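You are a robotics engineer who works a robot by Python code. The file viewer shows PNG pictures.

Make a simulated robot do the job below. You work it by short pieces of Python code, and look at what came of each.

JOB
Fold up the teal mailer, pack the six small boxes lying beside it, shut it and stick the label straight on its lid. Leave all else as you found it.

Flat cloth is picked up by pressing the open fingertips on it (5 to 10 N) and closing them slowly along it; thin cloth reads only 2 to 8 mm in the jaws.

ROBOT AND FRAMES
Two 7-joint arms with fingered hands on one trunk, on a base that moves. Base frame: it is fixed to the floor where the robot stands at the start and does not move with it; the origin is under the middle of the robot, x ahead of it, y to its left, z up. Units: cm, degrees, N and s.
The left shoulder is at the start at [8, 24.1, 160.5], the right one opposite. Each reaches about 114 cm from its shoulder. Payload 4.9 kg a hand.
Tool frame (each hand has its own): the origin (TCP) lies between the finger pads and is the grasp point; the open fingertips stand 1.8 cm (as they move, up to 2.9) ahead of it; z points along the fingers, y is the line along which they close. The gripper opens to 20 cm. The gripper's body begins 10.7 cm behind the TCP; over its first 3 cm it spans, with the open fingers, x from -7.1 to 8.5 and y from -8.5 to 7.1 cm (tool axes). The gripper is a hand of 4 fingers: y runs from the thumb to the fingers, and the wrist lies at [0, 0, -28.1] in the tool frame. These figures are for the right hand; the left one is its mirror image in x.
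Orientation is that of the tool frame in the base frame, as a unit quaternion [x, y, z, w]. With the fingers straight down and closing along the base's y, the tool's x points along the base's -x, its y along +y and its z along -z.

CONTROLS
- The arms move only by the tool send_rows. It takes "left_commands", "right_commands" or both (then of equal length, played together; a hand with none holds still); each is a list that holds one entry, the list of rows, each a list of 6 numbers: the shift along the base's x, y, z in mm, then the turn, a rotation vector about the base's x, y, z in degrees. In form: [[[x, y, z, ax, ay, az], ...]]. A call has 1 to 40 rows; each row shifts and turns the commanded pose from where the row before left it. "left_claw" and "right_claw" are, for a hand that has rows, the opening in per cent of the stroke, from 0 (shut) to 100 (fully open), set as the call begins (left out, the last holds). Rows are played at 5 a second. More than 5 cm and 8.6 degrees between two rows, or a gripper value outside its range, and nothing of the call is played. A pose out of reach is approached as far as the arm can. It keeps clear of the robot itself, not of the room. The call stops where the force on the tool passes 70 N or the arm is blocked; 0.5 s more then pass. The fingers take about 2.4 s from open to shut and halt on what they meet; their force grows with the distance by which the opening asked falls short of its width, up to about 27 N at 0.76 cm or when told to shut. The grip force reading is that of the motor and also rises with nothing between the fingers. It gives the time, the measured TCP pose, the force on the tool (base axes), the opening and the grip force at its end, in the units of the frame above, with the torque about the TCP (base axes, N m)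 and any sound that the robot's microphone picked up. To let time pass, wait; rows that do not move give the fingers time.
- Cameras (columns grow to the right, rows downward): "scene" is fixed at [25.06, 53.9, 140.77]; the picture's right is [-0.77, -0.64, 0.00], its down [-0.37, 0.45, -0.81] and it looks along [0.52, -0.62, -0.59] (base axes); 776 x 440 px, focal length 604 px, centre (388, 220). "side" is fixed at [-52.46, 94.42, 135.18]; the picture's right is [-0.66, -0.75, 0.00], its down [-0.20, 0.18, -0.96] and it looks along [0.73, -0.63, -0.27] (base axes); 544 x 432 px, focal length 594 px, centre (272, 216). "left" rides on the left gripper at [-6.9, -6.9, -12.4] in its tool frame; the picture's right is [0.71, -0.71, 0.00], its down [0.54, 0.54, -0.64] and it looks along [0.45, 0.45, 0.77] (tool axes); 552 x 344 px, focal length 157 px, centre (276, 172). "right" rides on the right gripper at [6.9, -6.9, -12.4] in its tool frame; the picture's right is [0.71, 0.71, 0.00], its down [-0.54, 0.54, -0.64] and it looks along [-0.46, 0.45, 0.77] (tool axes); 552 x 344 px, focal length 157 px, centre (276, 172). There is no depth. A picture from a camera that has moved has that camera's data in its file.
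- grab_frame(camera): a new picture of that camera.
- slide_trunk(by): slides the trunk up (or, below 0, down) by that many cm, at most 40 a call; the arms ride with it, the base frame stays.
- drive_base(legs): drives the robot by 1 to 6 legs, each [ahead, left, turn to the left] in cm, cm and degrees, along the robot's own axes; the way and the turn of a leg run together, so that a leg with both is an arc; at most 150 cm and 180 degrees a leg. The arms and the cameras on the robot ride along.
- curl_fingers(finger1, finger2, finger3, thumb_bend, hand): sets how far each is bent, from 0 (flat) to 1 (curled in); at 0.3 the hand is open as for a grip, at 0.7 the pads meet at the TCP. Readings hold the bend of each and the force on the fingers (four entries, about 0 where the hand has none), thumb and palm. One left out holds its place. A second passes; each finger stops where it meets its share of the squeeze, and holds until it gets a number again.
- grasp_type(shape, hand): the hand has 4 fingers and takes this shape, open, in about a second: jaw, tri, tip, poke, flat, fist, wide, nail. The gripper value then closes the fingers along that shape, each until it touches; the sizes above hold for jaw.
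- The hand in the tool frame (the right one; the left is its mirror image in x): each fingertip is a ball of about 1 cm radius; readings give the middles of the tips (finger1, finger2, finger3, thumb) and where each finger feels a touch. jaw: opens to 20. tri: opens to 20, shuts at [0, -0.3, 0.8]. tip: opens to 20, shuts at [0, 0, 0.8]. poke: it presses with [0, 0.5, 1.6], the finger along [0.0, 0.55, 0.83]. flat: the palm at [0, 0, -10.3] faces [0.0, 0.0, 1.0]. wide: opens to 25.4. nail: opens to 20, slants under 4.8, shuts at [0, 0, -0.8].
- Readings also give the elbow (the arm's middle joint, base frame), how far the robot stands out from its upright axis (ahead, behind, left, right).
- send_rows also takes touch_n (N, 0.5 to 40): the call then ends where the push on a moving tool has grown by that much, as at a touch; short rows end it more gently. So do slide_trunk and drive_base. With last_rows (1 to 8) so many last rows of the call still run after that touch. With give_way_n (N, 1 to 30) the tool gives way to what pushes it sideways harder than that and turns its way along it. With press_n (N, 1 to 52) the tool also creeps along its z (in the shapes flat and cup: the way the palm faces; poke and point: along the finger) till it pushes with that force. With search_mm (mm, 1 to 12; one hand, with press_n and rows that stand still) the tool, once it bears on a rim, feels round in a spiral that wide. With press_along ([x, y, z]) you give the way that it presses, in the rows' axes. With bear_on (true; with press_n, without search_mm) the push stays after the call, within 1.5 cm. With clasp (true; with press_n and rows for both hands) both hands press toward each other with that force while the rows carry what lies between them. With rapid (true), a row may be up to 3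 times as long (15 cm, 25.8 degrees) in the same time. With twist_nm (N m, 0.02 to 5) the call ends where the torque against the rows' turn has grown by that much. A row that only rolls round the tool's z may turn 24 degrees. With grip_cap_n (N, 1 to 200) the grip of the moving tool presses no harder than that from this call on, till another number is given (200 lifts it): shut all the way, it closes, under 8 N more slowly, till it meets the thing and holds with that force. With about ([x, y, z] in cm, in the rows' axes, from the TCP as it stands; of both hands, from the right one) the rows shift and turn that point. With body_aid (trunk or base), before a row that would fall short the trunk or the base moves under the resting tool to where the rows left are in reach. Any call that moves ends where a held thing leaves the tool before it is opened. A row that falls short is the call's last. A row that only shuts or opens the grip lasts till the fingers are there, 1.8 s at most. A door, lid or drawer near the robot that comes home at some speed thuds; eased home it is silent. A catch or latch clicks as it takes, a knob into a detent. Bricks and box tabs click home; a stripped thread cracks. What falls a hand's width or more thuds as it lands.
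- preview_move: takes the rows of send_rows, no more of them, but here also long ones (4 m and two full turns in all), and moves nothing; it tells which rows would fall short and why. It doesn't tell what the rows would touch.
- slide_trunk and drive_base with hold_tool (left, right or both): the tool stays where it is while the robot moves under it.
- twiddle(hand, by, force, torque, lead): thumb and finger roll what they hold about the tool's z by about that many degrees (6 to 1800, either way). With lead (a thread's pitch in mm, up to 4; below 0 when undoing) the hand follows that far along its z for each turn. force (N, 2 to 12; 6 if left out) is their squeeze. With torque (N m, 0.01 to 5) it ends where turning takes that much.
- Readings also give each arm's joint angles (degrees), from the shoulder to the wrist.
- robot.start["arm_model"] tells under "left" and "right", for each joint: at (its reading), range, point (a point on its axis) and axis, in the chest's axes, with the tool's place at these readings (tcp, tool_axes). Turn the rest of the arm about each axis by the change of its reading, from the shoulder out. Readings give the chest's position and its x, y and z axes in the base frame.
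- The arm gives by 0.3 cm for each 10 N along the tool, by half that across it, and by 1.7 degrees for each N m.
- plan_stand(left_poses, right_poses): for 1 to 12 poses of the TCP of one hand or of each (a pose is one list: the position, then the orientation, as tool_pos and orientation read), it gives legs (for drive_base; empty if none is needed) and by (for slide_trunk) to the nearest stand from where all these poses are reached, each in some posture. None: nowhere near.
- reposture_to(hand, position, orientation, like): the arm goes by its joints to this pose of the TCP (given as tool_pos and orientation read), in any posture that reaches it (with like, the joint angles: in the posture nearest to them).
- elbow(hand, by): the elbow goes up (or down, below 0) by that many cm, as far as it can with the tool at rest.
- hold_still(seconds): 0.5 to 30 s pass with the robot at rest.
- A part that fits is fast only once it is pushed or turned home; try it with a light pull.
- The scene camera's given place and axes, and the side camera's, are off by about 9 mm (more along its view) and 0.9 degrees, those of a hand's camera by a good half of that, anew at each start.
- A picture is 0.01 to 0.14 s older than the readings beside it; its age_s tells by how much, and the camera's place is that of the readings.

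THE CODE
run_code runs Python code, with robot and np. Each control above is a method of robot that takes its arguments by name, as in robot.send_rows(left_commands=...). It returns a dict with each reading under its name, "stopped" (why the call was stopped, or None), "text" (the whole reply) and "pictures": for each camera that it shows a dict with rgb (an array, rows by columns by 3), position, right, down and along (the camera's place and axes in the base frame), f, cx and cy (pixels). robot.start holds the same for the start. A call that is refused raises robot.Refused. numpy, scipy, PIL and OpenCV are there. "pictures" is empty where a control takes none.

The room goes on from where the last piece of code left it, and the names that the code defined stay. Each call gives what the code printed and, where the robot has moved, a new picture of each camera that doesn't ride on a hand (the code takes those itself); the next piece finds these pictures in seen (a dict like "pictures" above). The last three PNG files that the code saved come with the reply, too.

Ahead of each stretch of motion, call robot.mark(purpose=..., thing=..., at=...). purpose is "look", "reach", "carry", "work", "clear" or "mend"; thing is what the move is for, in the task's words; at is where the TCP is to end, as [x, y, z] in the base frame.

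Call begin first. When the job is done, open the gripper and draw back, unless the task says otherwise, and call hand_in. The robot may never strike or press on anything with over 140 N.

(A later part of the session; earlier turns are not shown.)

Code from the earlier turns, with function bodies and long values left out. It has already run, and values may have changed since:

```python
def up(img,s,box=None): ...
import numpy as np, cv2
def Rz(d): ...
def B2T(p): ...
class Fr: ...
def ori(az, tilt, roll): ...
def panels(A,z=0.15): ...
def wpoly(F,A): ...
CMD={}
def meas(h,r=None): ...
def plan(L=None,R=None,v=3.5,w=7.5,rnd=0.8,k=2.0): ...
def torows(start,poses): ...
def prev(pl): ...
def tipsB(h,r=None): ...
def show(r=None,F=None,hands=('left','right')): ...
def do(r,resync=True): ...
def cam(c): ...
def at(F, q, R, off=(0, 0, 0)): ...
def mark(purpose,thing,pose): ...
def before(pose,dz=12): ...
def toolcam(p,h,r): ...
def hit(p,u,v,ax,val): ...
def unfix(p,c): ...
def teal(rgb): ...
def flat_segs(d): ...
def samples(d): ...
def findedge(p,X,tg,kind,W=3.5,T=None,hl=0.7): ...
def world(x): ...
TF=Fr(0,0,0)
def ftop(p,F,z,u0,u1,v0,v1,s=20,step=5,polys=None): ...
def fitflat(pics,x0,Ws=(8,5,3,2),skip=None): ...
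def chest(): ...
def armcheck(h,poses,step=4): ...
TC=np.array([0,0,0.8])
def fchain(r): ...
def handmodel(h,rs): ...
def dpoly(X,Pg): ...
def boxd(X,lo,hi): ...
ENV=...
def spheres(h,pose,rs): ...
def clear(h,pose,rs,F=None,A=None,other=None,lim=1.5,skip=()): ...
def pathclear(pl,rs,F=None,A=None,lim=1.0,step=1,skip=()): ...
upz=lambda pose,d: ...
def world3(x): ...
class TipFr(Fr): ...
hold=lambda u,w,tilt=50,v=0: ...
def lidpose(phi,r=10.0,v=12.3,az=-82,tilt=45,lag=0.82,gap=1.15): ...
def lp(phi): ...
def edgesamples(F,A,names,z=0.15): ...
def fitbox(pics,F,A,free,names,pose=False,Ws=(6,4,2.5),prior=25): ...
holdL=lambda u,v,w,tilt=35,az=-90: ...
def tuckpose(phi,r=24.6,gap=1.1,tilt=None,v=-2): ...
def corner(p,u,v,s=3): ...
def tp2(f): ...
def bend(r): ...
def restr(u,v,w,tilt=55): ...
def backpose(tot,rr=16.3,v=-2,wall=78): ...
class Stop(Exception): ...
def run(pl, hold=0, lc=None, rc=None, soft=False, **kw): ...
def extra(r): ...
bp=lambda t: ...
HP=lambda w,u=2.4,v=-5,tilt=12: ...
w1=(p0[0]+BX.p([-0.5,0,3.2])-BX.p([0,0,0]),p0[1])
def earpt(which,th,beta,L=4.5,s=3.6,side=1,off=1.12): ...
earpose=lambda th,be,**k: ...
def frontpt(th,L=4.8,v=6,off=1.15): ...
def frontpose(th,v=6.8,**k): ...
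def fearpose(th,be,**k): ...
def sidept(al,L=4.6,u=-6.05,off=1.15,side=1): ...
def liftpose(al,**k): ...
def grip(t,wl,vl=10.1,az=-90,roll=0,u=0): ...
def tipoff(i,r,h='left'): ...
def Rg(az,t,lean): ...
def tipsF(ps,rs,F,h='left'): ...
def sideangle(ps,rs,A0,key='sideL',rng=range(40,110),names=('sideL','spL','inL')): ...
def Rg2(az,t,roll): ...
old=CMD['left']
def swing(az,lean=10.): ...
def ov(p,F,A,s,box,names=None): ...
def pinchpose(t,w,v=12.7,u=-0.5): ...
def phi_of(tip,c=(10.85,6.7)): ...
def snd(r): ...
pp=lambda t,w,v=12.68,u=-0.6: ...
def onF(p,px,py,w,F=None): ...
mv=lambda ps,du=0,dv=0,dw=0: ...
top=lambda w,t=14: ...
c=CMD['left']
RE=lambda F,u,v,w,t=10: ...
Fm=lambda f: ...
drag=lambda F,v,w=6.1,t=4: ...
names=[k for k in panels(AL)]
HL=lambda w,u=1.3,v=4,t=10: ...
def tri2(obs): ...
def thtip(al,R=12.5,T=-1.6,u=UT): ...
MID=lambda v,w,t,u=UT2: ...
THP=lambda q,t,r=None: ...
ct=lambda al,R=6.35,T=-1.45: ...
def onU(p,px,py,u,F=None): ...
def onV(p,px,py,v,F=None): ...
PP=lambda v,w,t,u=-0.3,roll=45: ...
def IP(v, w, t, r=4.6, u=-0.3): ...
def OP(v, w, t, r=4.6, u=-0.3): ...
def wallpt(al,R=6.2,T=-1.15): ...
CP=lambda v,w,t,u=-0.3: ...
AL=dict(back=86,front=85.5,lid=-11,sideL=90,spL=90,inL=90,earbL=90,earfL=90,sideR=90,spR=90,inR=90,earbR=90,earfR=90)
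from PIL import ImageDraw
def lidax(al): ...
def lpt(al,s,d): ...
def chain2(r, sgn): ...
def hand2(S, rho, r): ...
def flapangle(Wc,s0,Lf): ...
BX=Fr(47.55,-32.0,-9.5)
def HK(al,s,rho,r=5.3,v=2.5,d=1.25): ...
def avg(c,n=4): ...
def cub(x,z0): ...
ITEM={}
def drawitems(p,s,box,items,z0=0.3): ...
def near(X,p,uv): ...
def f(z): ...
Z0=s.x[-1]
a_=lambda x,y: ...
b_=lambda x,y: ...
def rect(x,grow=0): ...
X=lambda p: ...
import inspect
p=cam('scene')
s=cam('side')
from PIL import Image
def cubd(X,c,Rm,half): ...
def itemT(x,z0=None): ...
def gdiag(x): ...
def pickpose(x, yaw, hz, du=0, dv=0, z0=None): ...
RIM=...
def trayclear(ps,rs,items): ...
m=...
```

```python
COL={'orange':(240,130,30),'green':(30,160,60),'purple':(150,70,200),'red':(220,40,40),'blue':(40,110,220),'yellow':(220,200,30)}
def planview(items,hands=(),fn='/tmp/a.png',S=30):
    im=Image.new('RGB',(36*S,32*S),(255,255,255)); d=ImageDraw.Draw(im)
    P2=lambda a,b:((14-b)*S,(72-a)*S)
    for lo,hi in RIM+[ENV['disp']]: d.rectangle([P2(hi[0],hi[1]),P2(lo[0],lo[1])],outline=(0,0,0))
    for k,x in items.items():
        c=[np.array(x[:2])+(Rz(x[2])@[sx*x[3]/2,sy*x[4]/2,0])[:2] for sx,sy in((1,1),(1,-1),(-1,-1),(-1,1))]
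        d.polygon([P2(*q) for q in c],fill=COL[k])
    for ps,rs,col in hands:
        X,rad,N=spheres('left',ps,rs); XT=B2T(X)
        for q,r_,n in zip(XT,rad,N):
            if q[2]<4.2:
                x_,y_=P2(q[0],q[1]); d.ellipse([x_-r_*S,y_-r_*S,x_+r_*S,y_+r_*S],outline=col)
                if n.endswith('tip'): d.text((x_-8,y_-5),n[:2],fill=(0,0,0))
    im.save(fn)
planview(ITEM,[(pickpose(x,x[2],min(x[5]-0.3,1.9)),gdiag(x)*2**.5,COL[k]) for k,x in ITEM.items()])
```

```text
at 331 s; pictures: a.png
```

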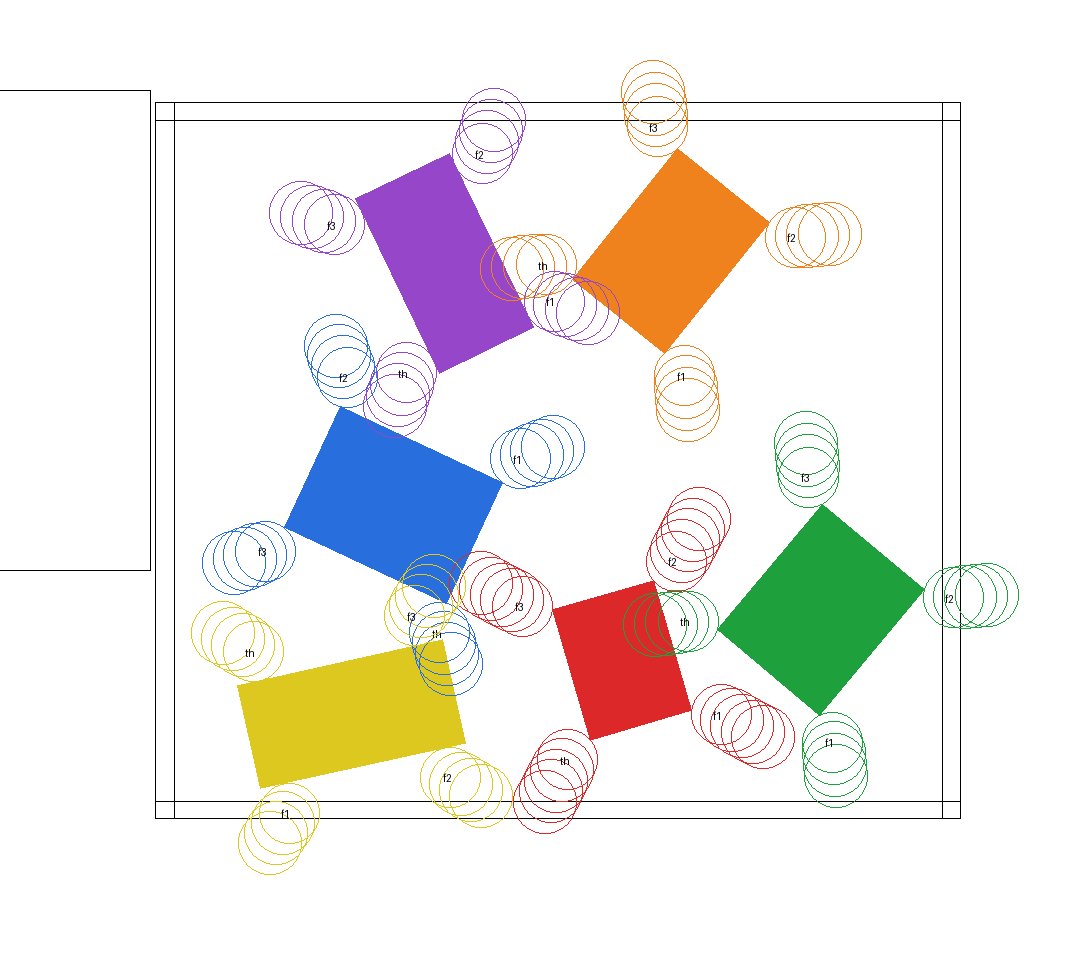

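```python
def ypose(h,du=2.4): return pickpose(ITEM['yellow'],ITEM['yellow'][2]+90,h,du=du)
for du in (2.0,2.4,2.7):
    print(du,trayclear(ypose(1.7,du),(2.76+0.35)*2**.5,ITEM))
x=ITEM['purple']
for du in (0,0.5,1.0,-0.5):
    for dv in (0,0.15):
        print('purple',du,dv,trayclear(pickpose(x,x[2],1.62,du=du,dv=dv),(2.74+0.3)*2**.5,ITEM))
x=ITEM['orange']
for du in (0,0.3,-0.3):
    for dv in (0,-0.15):
        print('orange',du,dv,trayclear(pickpose(x,x[2],1.95,du=du,dv=dv),(2.95+0.3)*2**.5,ITEM))
e1=at(BX,[4.5,2.8,22.5],ori(0,78,135))
e2=at(BX,[0.5,9,22],ori(0,55,135))
hov=ypose(9.5)
pl=plan(L=[e1,e2,hov],v=3.5,w=7.5)
prev(pl)
At=dict(AL,lid=-14,tuck=60)
print(pathclear(pl,{'left':5.3},BX,At,lim=1.5))
print(armcheck('left',pl['left']))
```

```text
2.0 {'blue': (-0.13, 'f2dist'), 'yellow': (0.35, 'f3tip'), 'rim': (0.04, 'thtip'), 'disp': (1.23, 'f3mid')}
2.4 {'blue': (0.18, 'f2dist'), 'yellow': (0.35, 'f3tip'), 'rim': (0.04, 'thtip')}
2.7 {'red': (0.76, 'f1dist'), 'blue': (0.42, 'f2dist'), 'yellow': (0.35, 'f3tip'), 'rim': (0.04, 'thtip')}
purple 0 0 {'orange': (-0.39, 'f1dist'), 'purple': (0.3, 'f2tip'), 'blue': (-0.36, 'thdist'), 'rim': (0.2, 'f2tip')}
purple 0 0.15 {'orange': (-0.27, 'f1dist'), 'purple': (0.15, 'f2tip'), 'blue': (-0.42, 'thdist'), 'rim': (0.24, 'f2tip'), 'disp': (1.48, 'f3mid')}
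purple 0.5 0 {'orange': (-0.59, 'f1dist'), 'purple': (0.3, 'f1tip'), 'blue': (-0.14, 'thdist'), 'rim': (-0.0, 'f2tip'), 'disp': (1.4, 'f3mid')}
purple 0.5 0.15 {'orange': (-0.46, 'f1dist'), 'purple': (0.15, 'f1tip'), 'blue': (-0.23, 'thdist'), 'rim': (0.02, 'f2tip'), 'disp': (1.27, 'f3mid')}
purple 1.0 0 {'orange': (-0.76, 'f1dist'), 'purple': (0.3, 'f1tip'), 'blue': (0.12, 'thdist'), 'rim': (-0.04, 'f2tip'), 'disp': (1.19, 'f3mid')}
purple 1.0 0.15 {'orange': (-0.61, 'f1dist'), 'purple': (0.15, 'f1tip'), 'blue': (0.02, 'thdist'), 'rim': (-0.04, 'f2tip'), 'disp': (1.06, 'f3mid')}
purple -0.5 0 {'orange': (-0.2, 'f1dist'), 'purple': (0.3, 'f2tip'), 'blue': (-0.6, 'thdist'), 'rim': (0.51, 'f2tip')}
purple -0.5 0.15 {'orange': (-0.08, 'f1dist'), 'purple': (0.15, 'f2tip'), 'blue': (-0.71, 'thdist'), 'rim': (0.56, 'f2tip')}
orange 0 0 {'orange': (0.37, 'thtip'), 'purple': (-0.28, 'thdist'), 'rim': (0.29, 'f3tip')}
orange 0 -0.15 {'orange': (0.23, 'f3tip'), 'purple': (-0.23, 'thdist'), 'rim': (0.29, 'f3tip')}
orange 0.3 0 {'orange': (0.3, 'thtip'), 'purple': (-0.07, 'thdist'), 'rim': (0.29, 'f3tip')}
orange 0.3 -0.15 {'orange': (0.15, 'thtip'), 'purple': (-0.01, 'thdist'), 'rim': (0.29, 'f3tip')}
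orange -0.3 0 {'orange': (0.3, 'f3tip'), 'purple': (-0.44, 'thdist'), 'rim': (0.29, 'f3tip')}
orange -0.3 -0.15 {'orange': (0.15, 'f3tip'), 'purple': (-0.41, 'thdist'), 'rim': (0.3, 'f3tip')}
preview 15 rows: every row is in reach
left fingertips at the last pose, as now bent (base frame): [[45.8, 5.1, 90.0], [52.8, 8.3, 90.0], [49.7, 15.1, 90.0], [42.8, 12.0, 90.0]]
Traceback (most recent call last):
  File "code168", line 18, in <module>
    print(pathclear(pl,{'left':5.3},BX,At,lim=1.5))
          ~~~~~~~~~^^^^^^^^^^^^^^^^^^^^^^^^^^^^^^^
  File "code23", line 9, in pathclear
    c=clear(h,poses[h],rs[h],F(i) if callable(F) else F,A(i) if callable(A) else A,other=(poses[o],rs[o]),lim=lim,skip=skip)
                                                                                                   ~~^^^
KeyError: 'right'
at 331 s; pictures: scene, side
```

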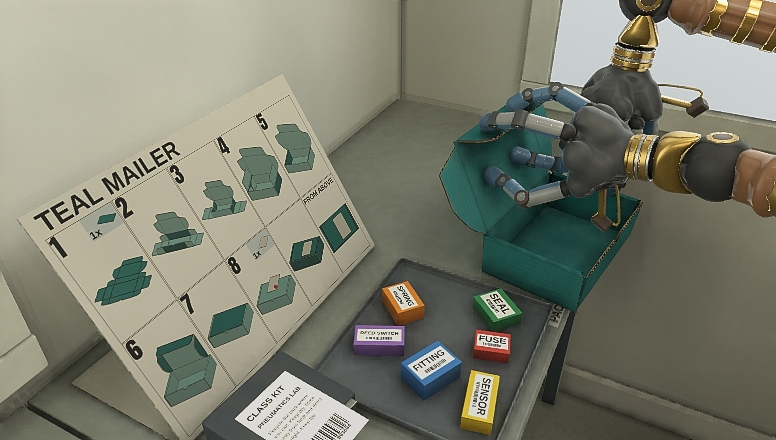

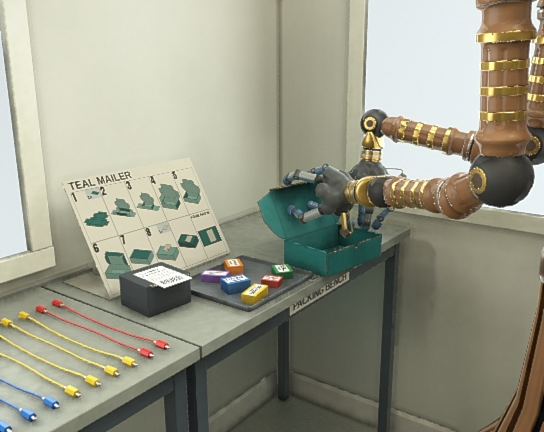

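```python
hov=ypose(9.5,2.6)
pl=plan(L=[e1,e2,hov],v=3.5,w=7.5)
print(pathclear(pl,{'left':5.3,'right':3.2},BX,At,lim=1.5))
print(armcheck('left',pl['left']))
```

```text
0 l {'lid': (0.3, 'f1tip'), 'tuck': (-0.9, 'f2tip'), 'otherhand': (3.2, 'body')}
1 l {'tuck': (-0.6, 'f2tip')}
2 l {'tuck': (1.1, 'f3tip')}
None
l [ 57. -31.  19.] [-14. -10. -20.  90. -89. -24.  45.] 0.0 elbow [-4. -4. 34.] wrist [ 29. -26.  24.]
l [ 51. -26.  22.] [-31. -19.  -3. 114. -36. -40.  -6.] 0.0 elbow [-9.  2. 35.] wrist [ 26. -21.  35.]
l [ 49. -15.  18.] [-25. -14.   6. 119.  -7. -70. -26.] 0.0 elbow [-6. -0. 34.] wrist [ 33. -14.  41.]
l [49. -4. 13.] [-16.  -1.  15. 105.   0. -96. -35.] 0.0 elbow [ 4. -3. 34.] wrist [45. -4. 40.]
l [49. -0. 11.] [ -13.    4.   17.   98.   -1. -102.  -37.] 0.0 elbow [ 8. -4. 34.] wrist [49. -0. 39.]
None
at 331 s; pictures: none, as the robot has not moved
```

```python
mark('reach','yellow small box (SENSOR)',hov)
r=run(pl)
show(F=BX)
PL=avg('left',4); PS=avg('scene',4); PD=avg('side',4); PR=avg('right',4)
up(PL['rgb'],3).save('/tmp/a.png'); up(PS['rgb'],3,(330,60,700,440)).save('/tmp/b.png'); up(PD['rgb'],4,(100,130,420,330)).save('/tmp/c.png')
```

```text
>> ['right_still pressing with: 28', 'right_touch: [[3.02, -0.59, 1.89], [-0.71, 3.08, 1.91], -, -]']
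t 334.2 stopped None | chest [-0.73, -28.49, 158.67] [('right_touch', [[3.02, -0.59, 1.89], [-0.71, 3.08, 1.91], None, None])]
  left tcp [-3.93 31.72 10.88] err [ 0.12  0.22 -0.11] 0.2 F [-0.3  0.1 -0.4] M [-0.01  0.   -0.03] w 8.52 ff [0.0, 0.0, 0.0, 0.1, 0.1, 0.0]
     tips [[-5.9, 26.8, 10.1], [0.9, 29.6, 10.0], [-1.9, 36.4, 10.0], [-8.8, 33.8, 10.0]] q [-8, 3, 13, 99, -1, -102, -38] elbowT [ 8. -4. 34.]
  right tcp [  0.07 -13.09   8.46] err [ 0.35  0.18 -0.25] 1.1 F [ 1.1 -0.3 27.9] M [ 0.54 -0.09  0.08] w 4.48 ff [11.6, 15.7, 0.0, 0.1, 0.1, 0.1]
     tips [[-2.3, -10.7, 8.0], [2.4, -10.7, 8.0], [2.3, -15.2, 7.4], [-2.2, -15.2, 7.4]] q [1, -2, -5, 102, 7, -97, -30] elbowT [  3. -52.  34.]
at 334 s; pictures: scene, side, a.png, b.png, c.png
```

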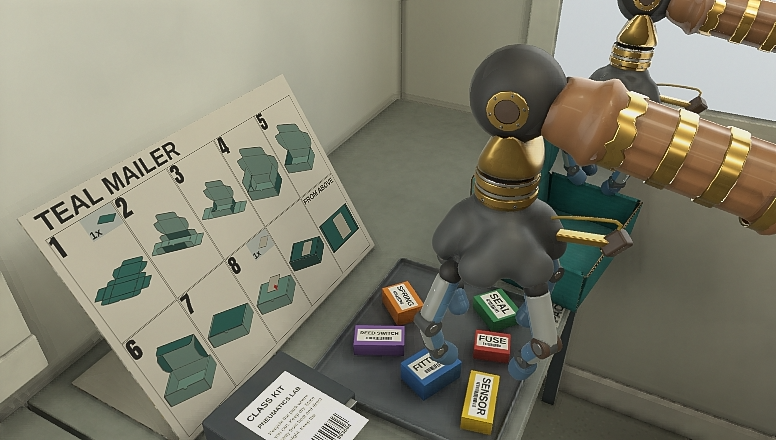

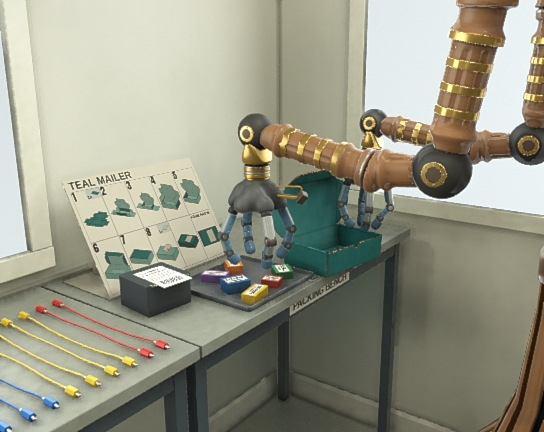

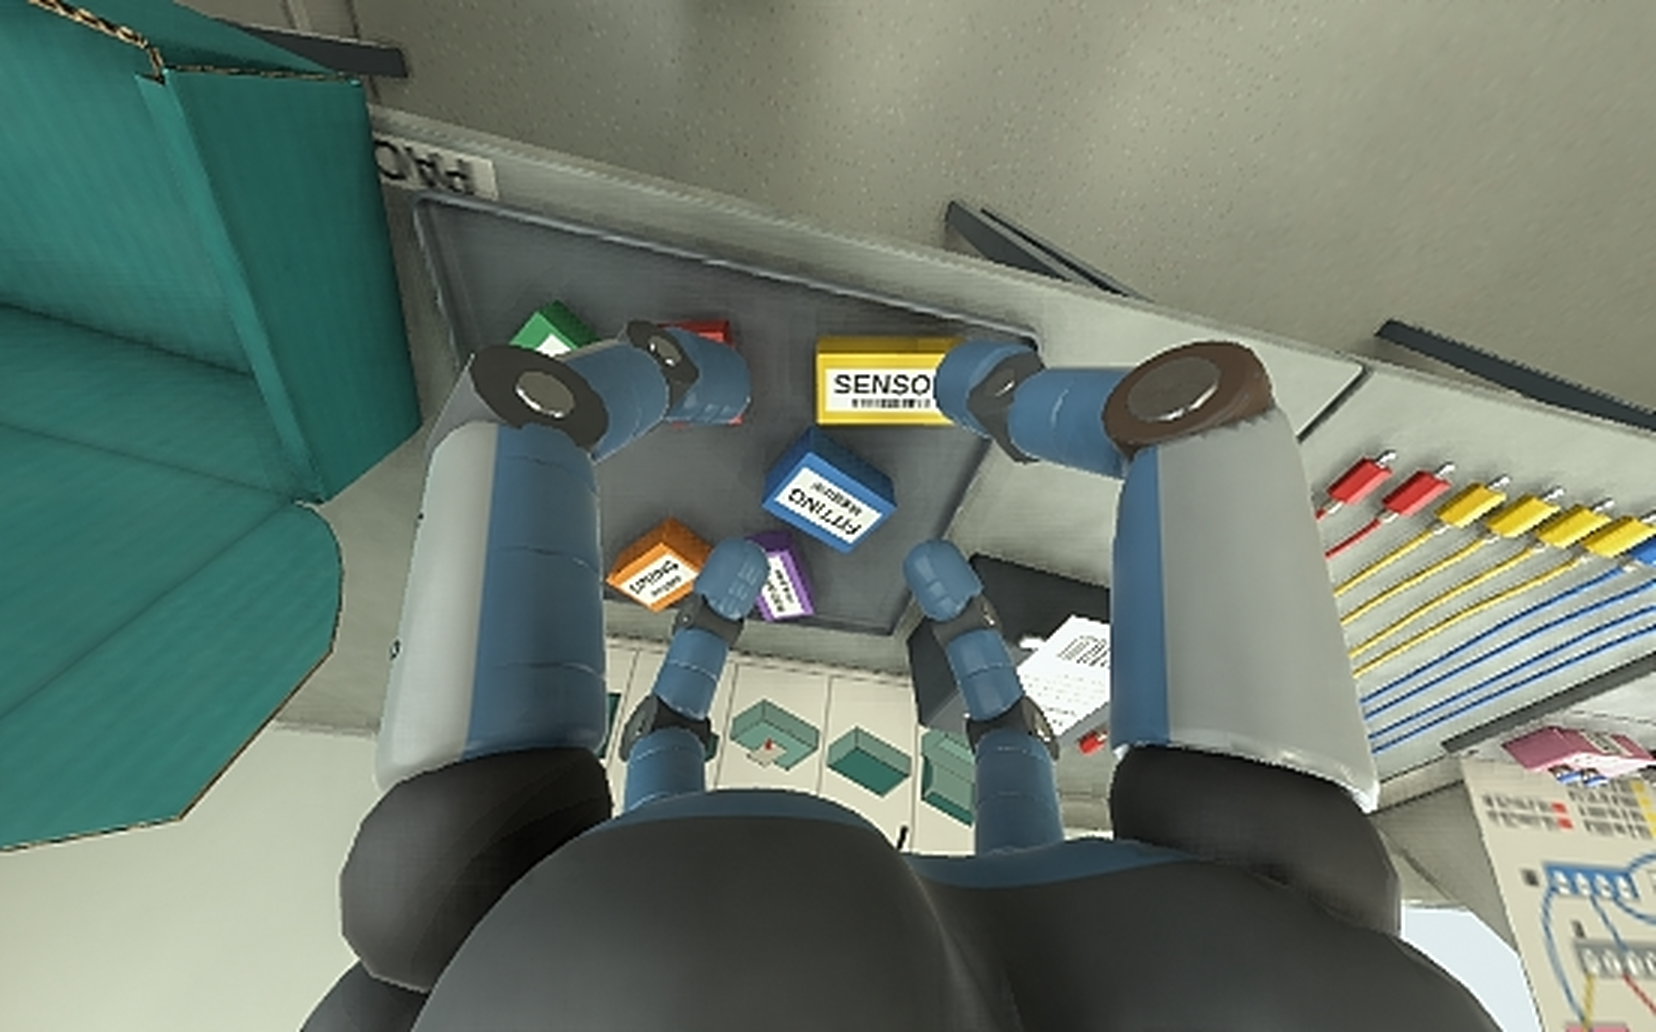

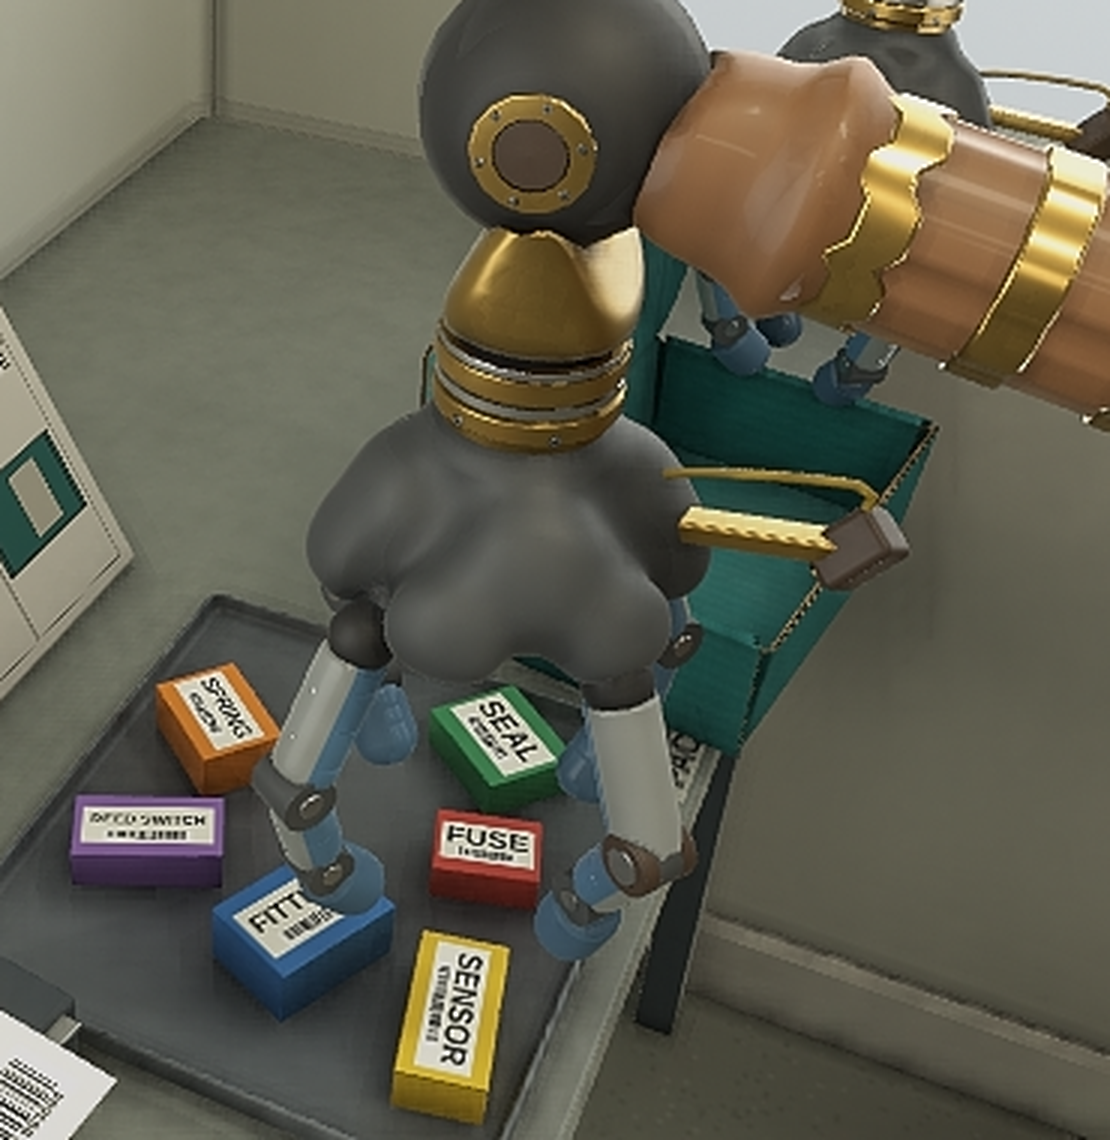

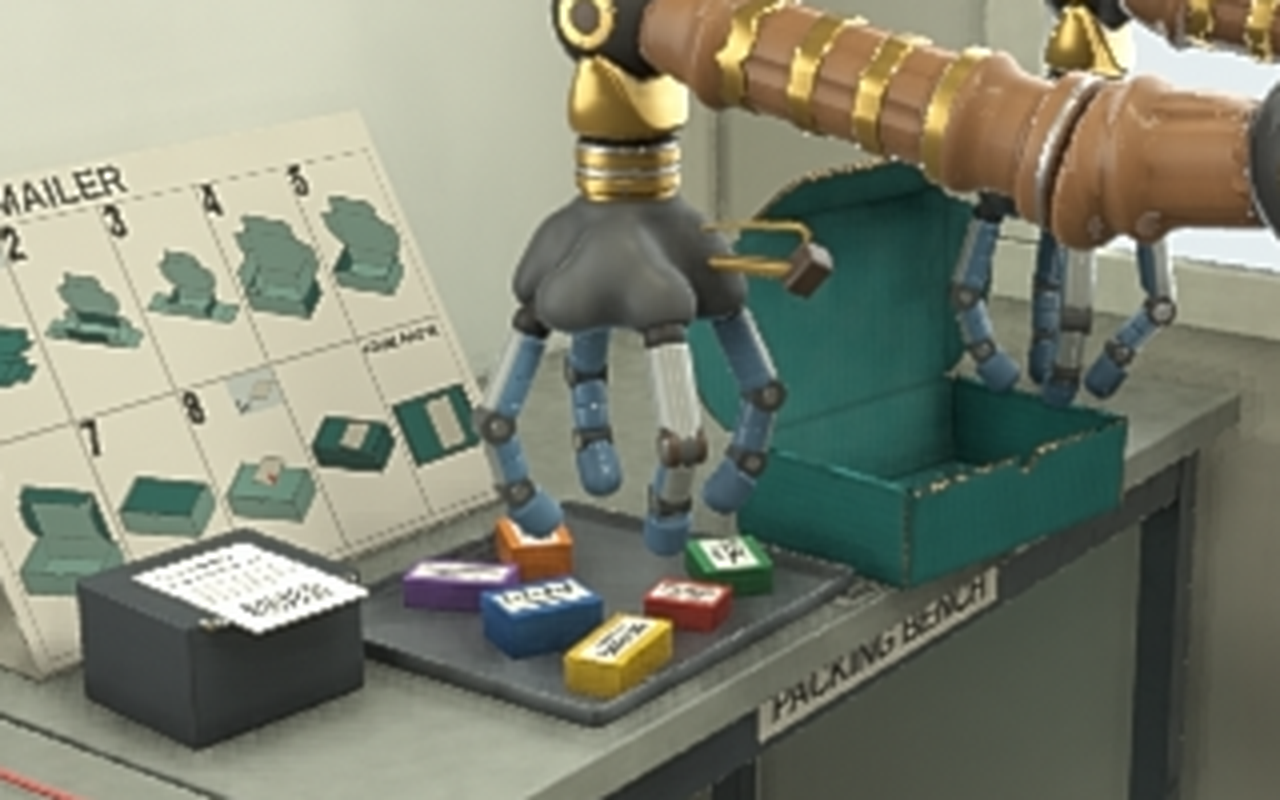

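```python
A0_=dict(AL,lid=-8,tuck=55,wingL=0,wingR=0)
o=fitbox([PS,PD,PL,PR],BX,A0_,['lid','tuck','wingL','wingR'],names,pose=True)
print(o if not isinstance(o,tuple) else [ (x.__dict__ if isinstance(x,Fr) else x) for x in o])
```

```text
fit {'lid': (5.5, 1.2), 'tuck': (48.9, 2.9), 'wingL': (-16.1, 5.3), 'wingR': (-10.0, 2.6), 'a': (47.5, 0.0), 'b': (-32.0, 0.0), 'h': (-10.1, 0.2)} 286 0.8
[{'a': np.float64(47.49434886097699), 'b': np.float64(-32.01942788659742), 'h': np.float64(-10.062670261132393), 'R': array([[ 0.9994284 , -0.03380634,  0.        ],
       [ 0.03380634,  0.9994284 ,  0.        ],
       [ 0.        ,  0.        ,  1.        ]]), 'o': array([ 53.11369678, -21.44509619,  79.98      ])}, {'back': 86.0, 'front': 88.0, 'lid': 5.482280528025985, 'sideL': 90.0, 'spL': 90.0, 'inL': 90.0, 'earbL': 90.0, 'earfL': 90.0, 'sideR': 90.0, 'spR': 90.0, 'inR': 90.0, 'earbR': 90.0, 'earfR': 90.0, 'tuck': 48.94323325072177, 'wingL': -16.11302560548902, 'wingR': -9.98325046230611}]
at 334 s; pictures: none, as the robot has not moved
```

```python
BXf,Af=o
ov(PD,BXf,Af,5,(250,150,400,290)).save('/tmp/a.png')
ov(PR,BXf,Af,3,(0,0,552,344)).save('/tmp/b.png')
im=drawitems(PL,6,(150,80,400,230),ITEM,Z0); 
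(im if isinstance(im,Image.Image) else im[0]).save('/tmp/c.png')
```

```text
at 334 s; pictures: a.png, b.png, c.png
```

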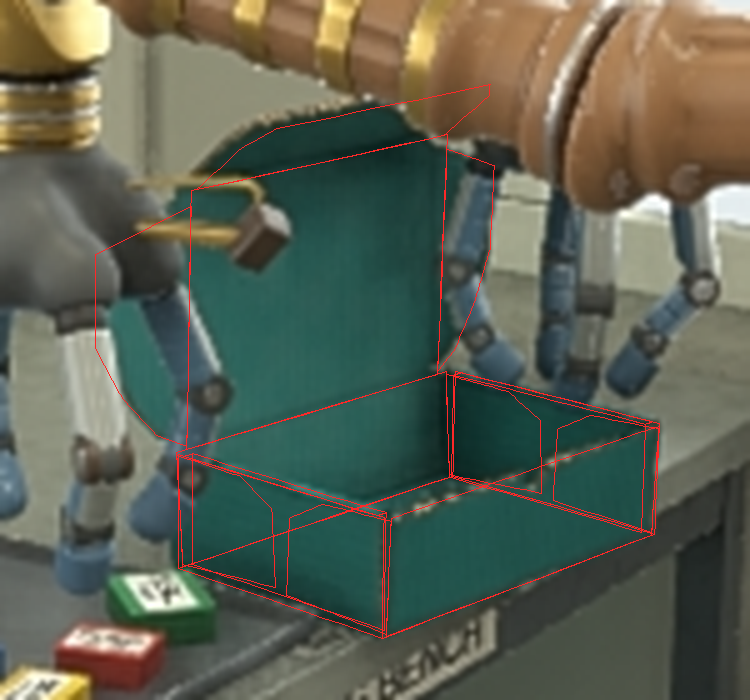

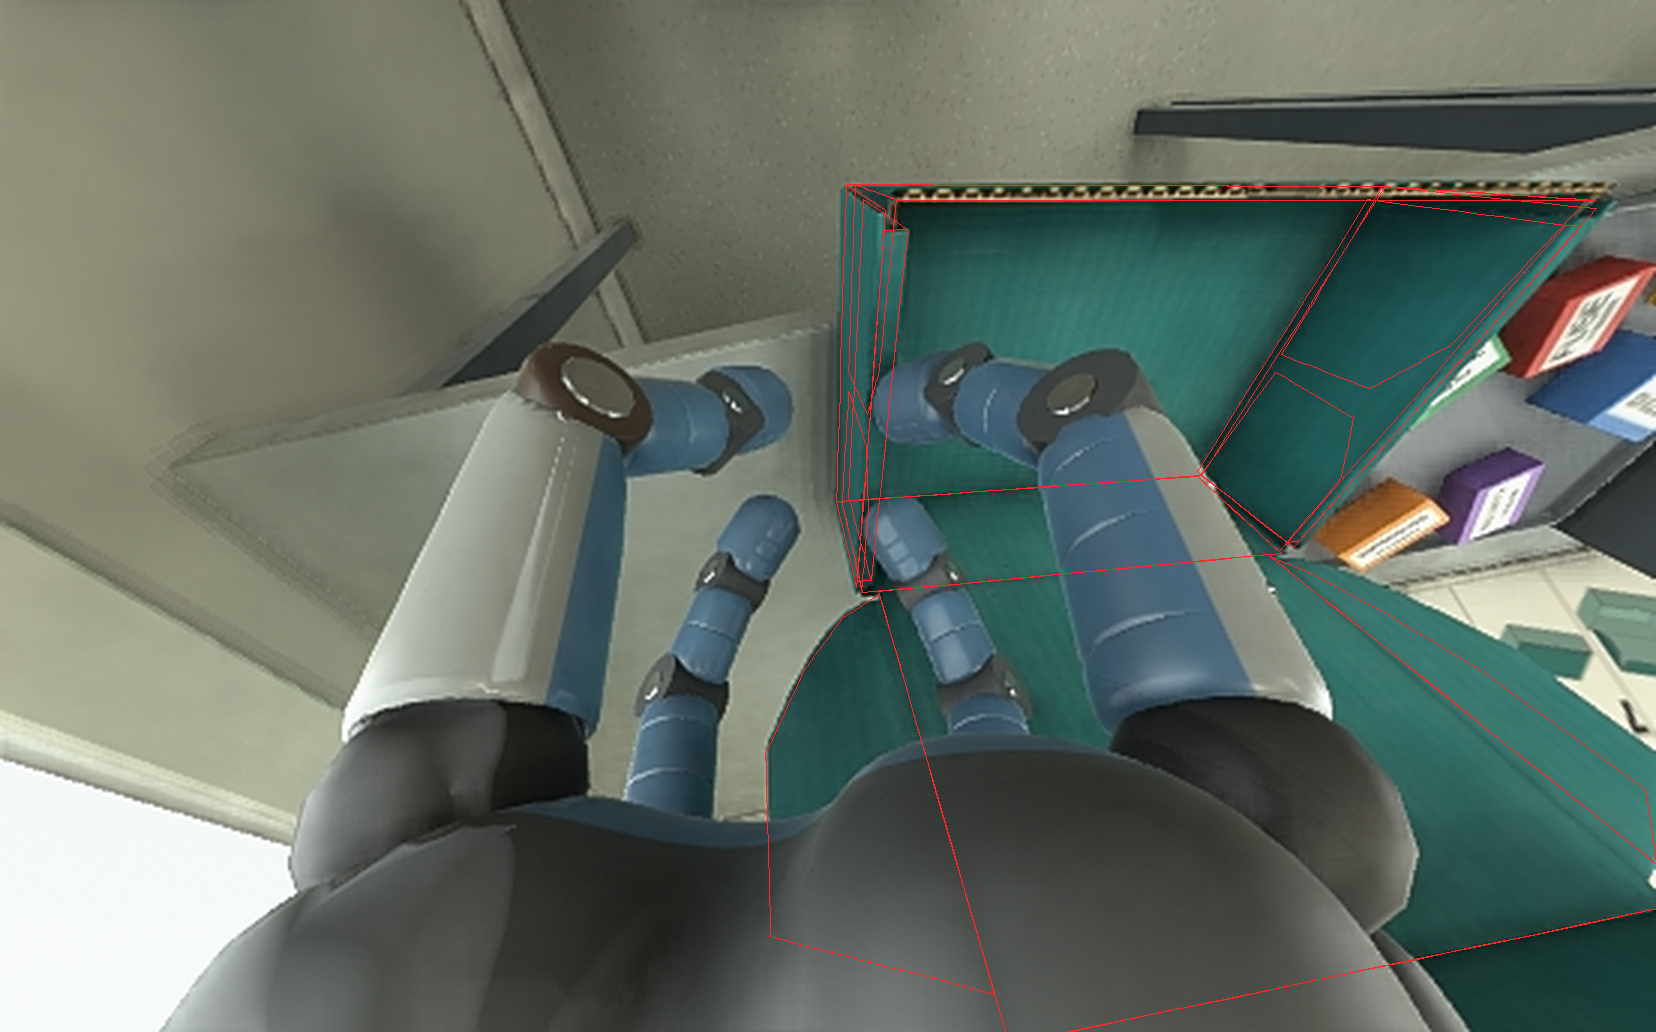

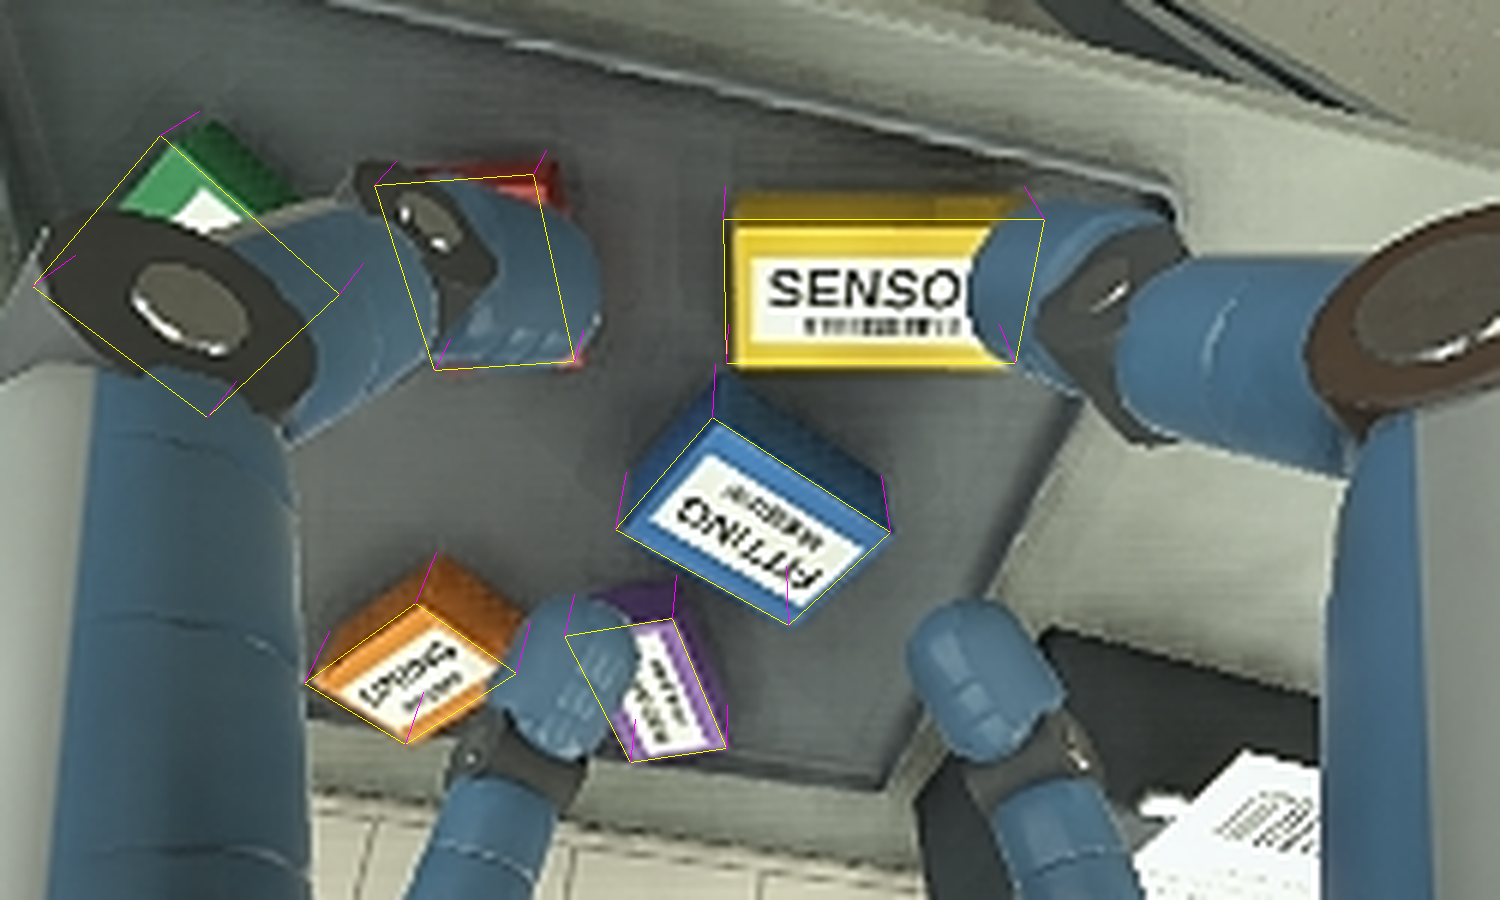

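```python
print(clear('right',meas('right'),3.2,BXf,Af,lim=3))
o2=fitbox([PD,PL,PR],BXf,dict(Af,wingL=0,wingR=0,tuck=40),['lid','tuck','wingL','wingR'],names,pose=False)
A2_=o2[1]
ov(PL,BXf,A2_,3,(0,0,300,344)).save('/tmp/a.png')
ov(PR,BXf,A2_,3,(230,150,552,344)).save('/tmp/b.png')
up(PD['rgb'],8,(260,155,390,260)).save('/tmp/c.png')
print(panels(A2_)['tuck'].round(1))
```

```text
{'earbR': (0.6, 'f2tip'), 'lid': (1.2, 'body'), 'tuck': (-0.8, 'body'), 'wingR': (0.9, 'body'), 'earfR': (0.9, 'f1tip'), 'sideR': (0.4, 'f1tip'), 'spR': (0.2, 'f1tip'), 'inR': (0.2, 'f1tip')}
fit {'lid': (4.7, 1.1), 'tuck': (40.0, 25.0), 'wingL': (-13.4, 4.1), 'wingR': (-10.4, 2.5)} 223 0.75
[[  7.7  10.   21. ]
 [  4.9  10.   24.3]
 [  3.8   8.6  25.5]
 [  3.8  -8.6  25.5]
 [  4.9 -10.   24.3]
 [  7.7 -10.   21. ]]
at 334 s; pictures: a.png, b.png, c.png
```

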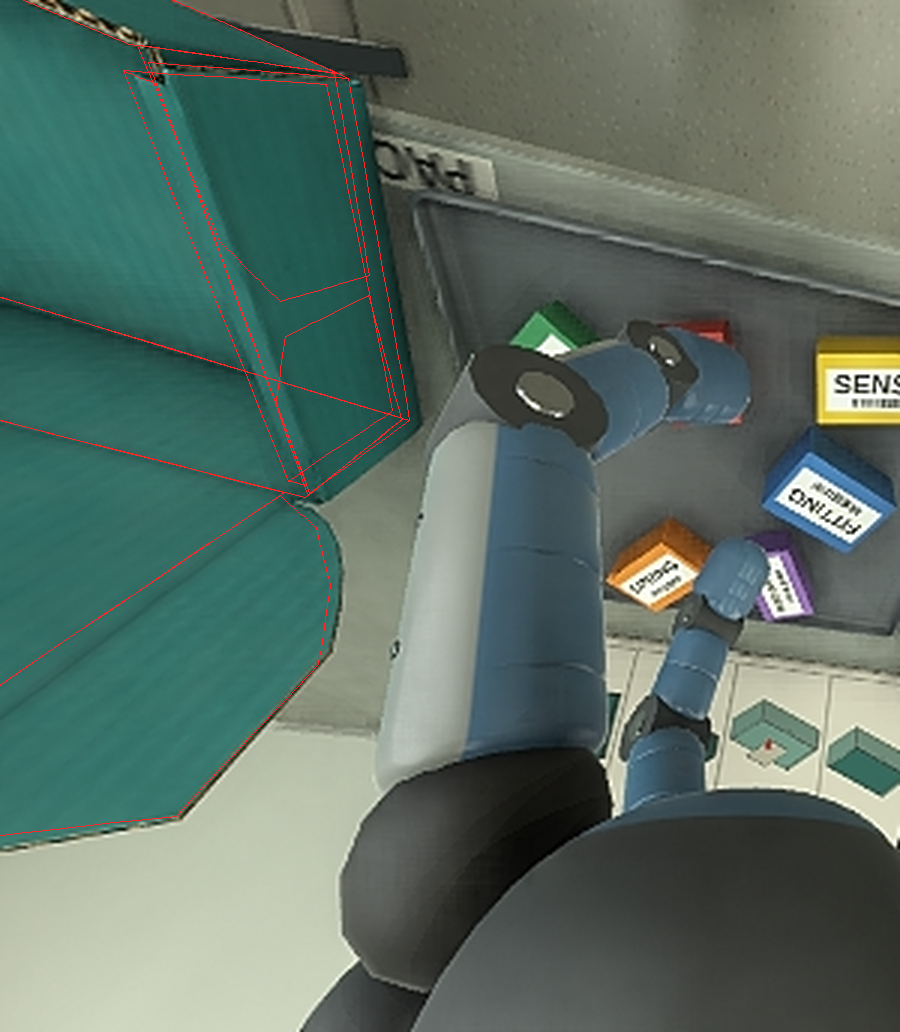

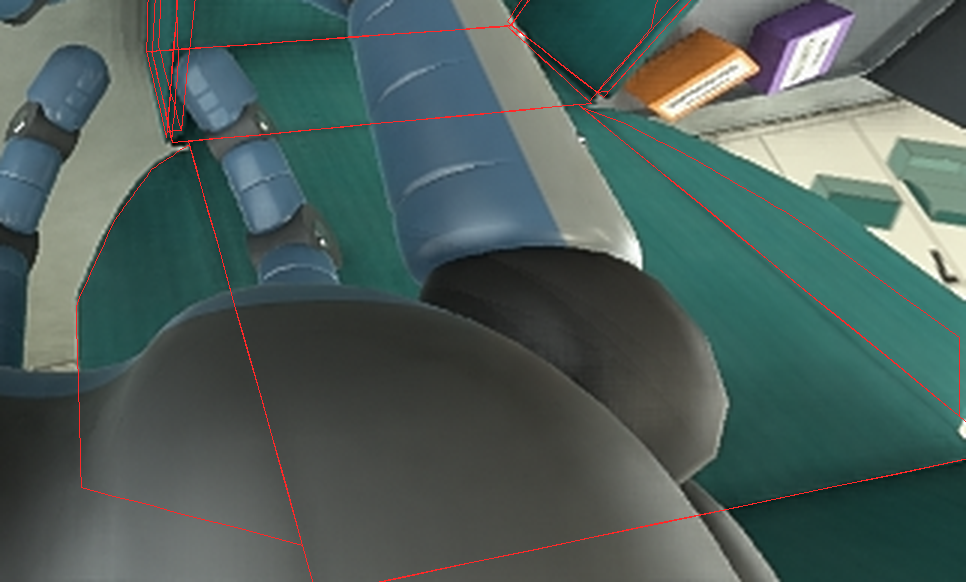

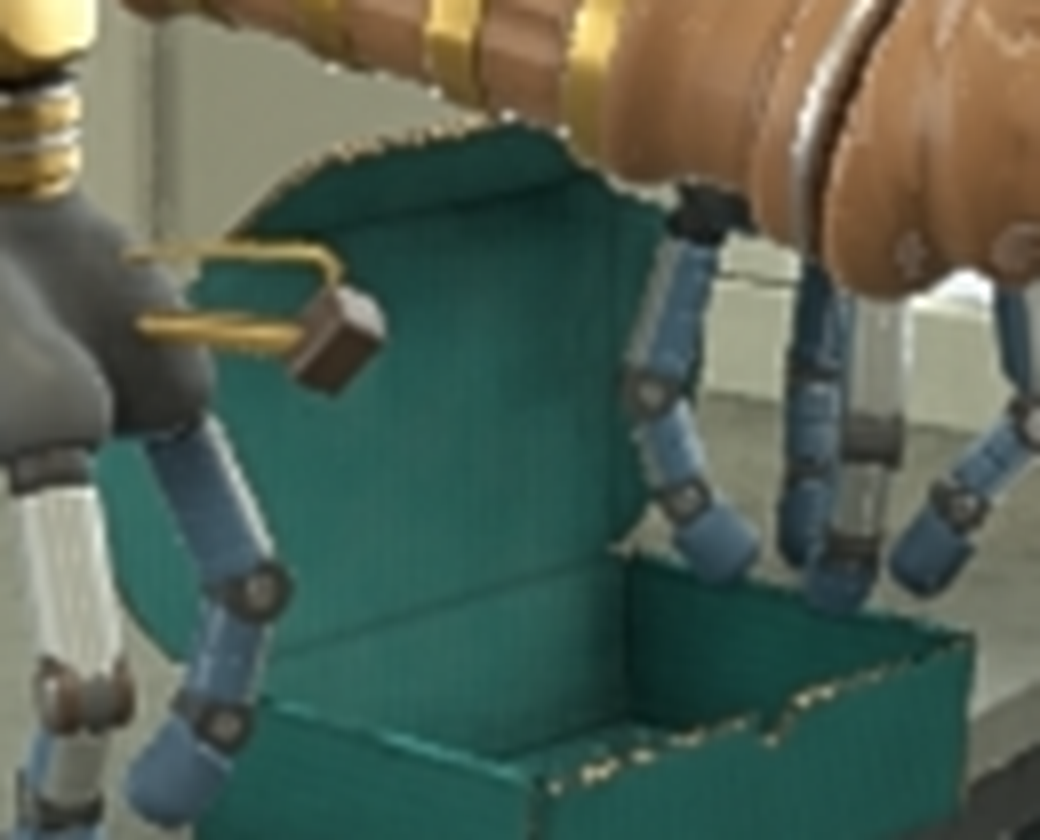

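```python
BX=BXf; AL=dict(AL,lid=4.7,tuck=42,wingL=-3,wingR=-3)
uB=BX.R[:,0]; vB=BX.R[:,1]
c=CP(-11.15,4.8,10,-2.0); print(BX.inv(c[0]).round(2),tipsF(c,3.2,BX,'right'))
m=meas('right'); cmdtrue=(m[0]-[0,0,0.75],CMD['right'][1])
old=CMD['right']; CMD['right']=cmdtrue
w1=mv(cmdtrue,-0.6,0.2,1.9); w2=CP(-11.15,8.7,10,-1.8); w3=c
pl=plan(R=[w1,w2,w3],v=1.6,w=4,rnd=0.4)
pathclear(pl,{'left':5.3,'right':3.2},BX,AL,lim=0.8)
print([BX.inv(p[0]).round(1).tolist() for p in pl['right']])
CMD['right']=old
```

```text
Traceback (most recent call last):
  File "code174", line 3, in <module>
    c=CP(-11.15,4.8,10,-2.0); print(BX.inv(c[0]).round(2),tipsF(c,3.2,BX,'right'))
                                                          ~~~~~^^^^^^^^^^^^^^^^^^
  File "code76", line 7, in tipsF
    def tipsF(ps,rs,F,h='left'): return np.array([F.inv(ps[0]+ps[1]@tipoff(i,rs[i],h)) for i in range(4)])
                                                                             ~~^^^
TypeError: 'float' object is not subscriptable
at 334 s; pictures: none, as the robot has not moved
```

```python
c=CP(-11.15,4.8,10,-2.0); print(BX.inv(c[0]).round(2),tipsF(c,[3.2]*4,BX,'right').round(2))
m=meas('right'); cmdtrue=(m[0]-[0,0,0.75],CMD['right'][1])
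old=CMD['right']; CMD['right']=cmdtrue
w1=mv(cmdtrue,-0.6,0.2,1.9); w2=CP(-11.15,8.7,10,-1.8); w3=c
pl=plan(R=[w1,w2,w3],v=1.6,w=4,rnd=0.4)
pathclear(pl,{'left':5.3,'right':3.2},BX,AL,lim=0.8)
print([BX.inv(p[0]).round(1).tolist() for p in pl['right']])
CMD['right']=old
```

```text
[ -2.   -11.29   5.59] [[ -4.26  -8.92   5.19]
 [  0.26  -8.92   5.19]
 [  0.26 -13.38   4.41]
 [ -4.26 -13.38   4.41]]
0 r {'earbR': (0.5, 'f2tip'), 'tuck': (-0.5, 'body'), 'earfR': (0.6, 'f1tip'), 'sideR': (0.2, 'f1tip'), 'spR': (-0.1, 'f1tip'), 'inR': (-0.1, 'f1tip')}
1 r {'tuck': (-0.5, 'body')}
2 r {'tuck': (-0.0, 'body')}
3 r {'tuck': (0.6, 'body')}
4 r {'sideR': (0.8, 'thtip')}
5 r {'sideR': (0.8, 'thtip')}
6 r {'sideR': (0.8, 'thtip')}
[[0.1, -13.0, 8.3], [-0.3, -12.8, 9.3], [-1.2, -11.9, 9.5], [-1.8, -11.3, 8.9], [-1.9, -11.3, 7.4], [-2.0, -11.3, 6.2], [-2.0, -11.3, 5.6]]
at 334 s; pictures: none, as the robot has not moved
```

```python
CMD['right']=cmdtrue
mark('reach','teal mailer (right wall)',c)
r=run(pl)
show(F=BX,hands=('right',))
PR=cam('right'); ov(PR,BX,AL,3,(120,40,552,300)).save('/tmp/a.png')
```

```text
t 336.2 stopped None | chest [-0.46, -28.6, 158.64] []
  right tcp [ -2.23 -11.19   5.14] err [-0.23  0.1  -0.45] 0.4 F [-0.4 -0.4  0.3] M [-0.02  0.   -0.01] w 4.4 ff [0.0, 0.0, 0.1, 0.1, 0.0, 0.0]
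     tips [[-4.5, -8.7, 4.6], [0.0, -8.7, 4.8], [0.0, -13.3, 4.0], [-4.5, -13.3, 4.0]] q [1, -6, -6, 100, 9, -92, -29] elbowT [  1. -52.  34.]
at 336 s; pictures: scene, side, a.png
```

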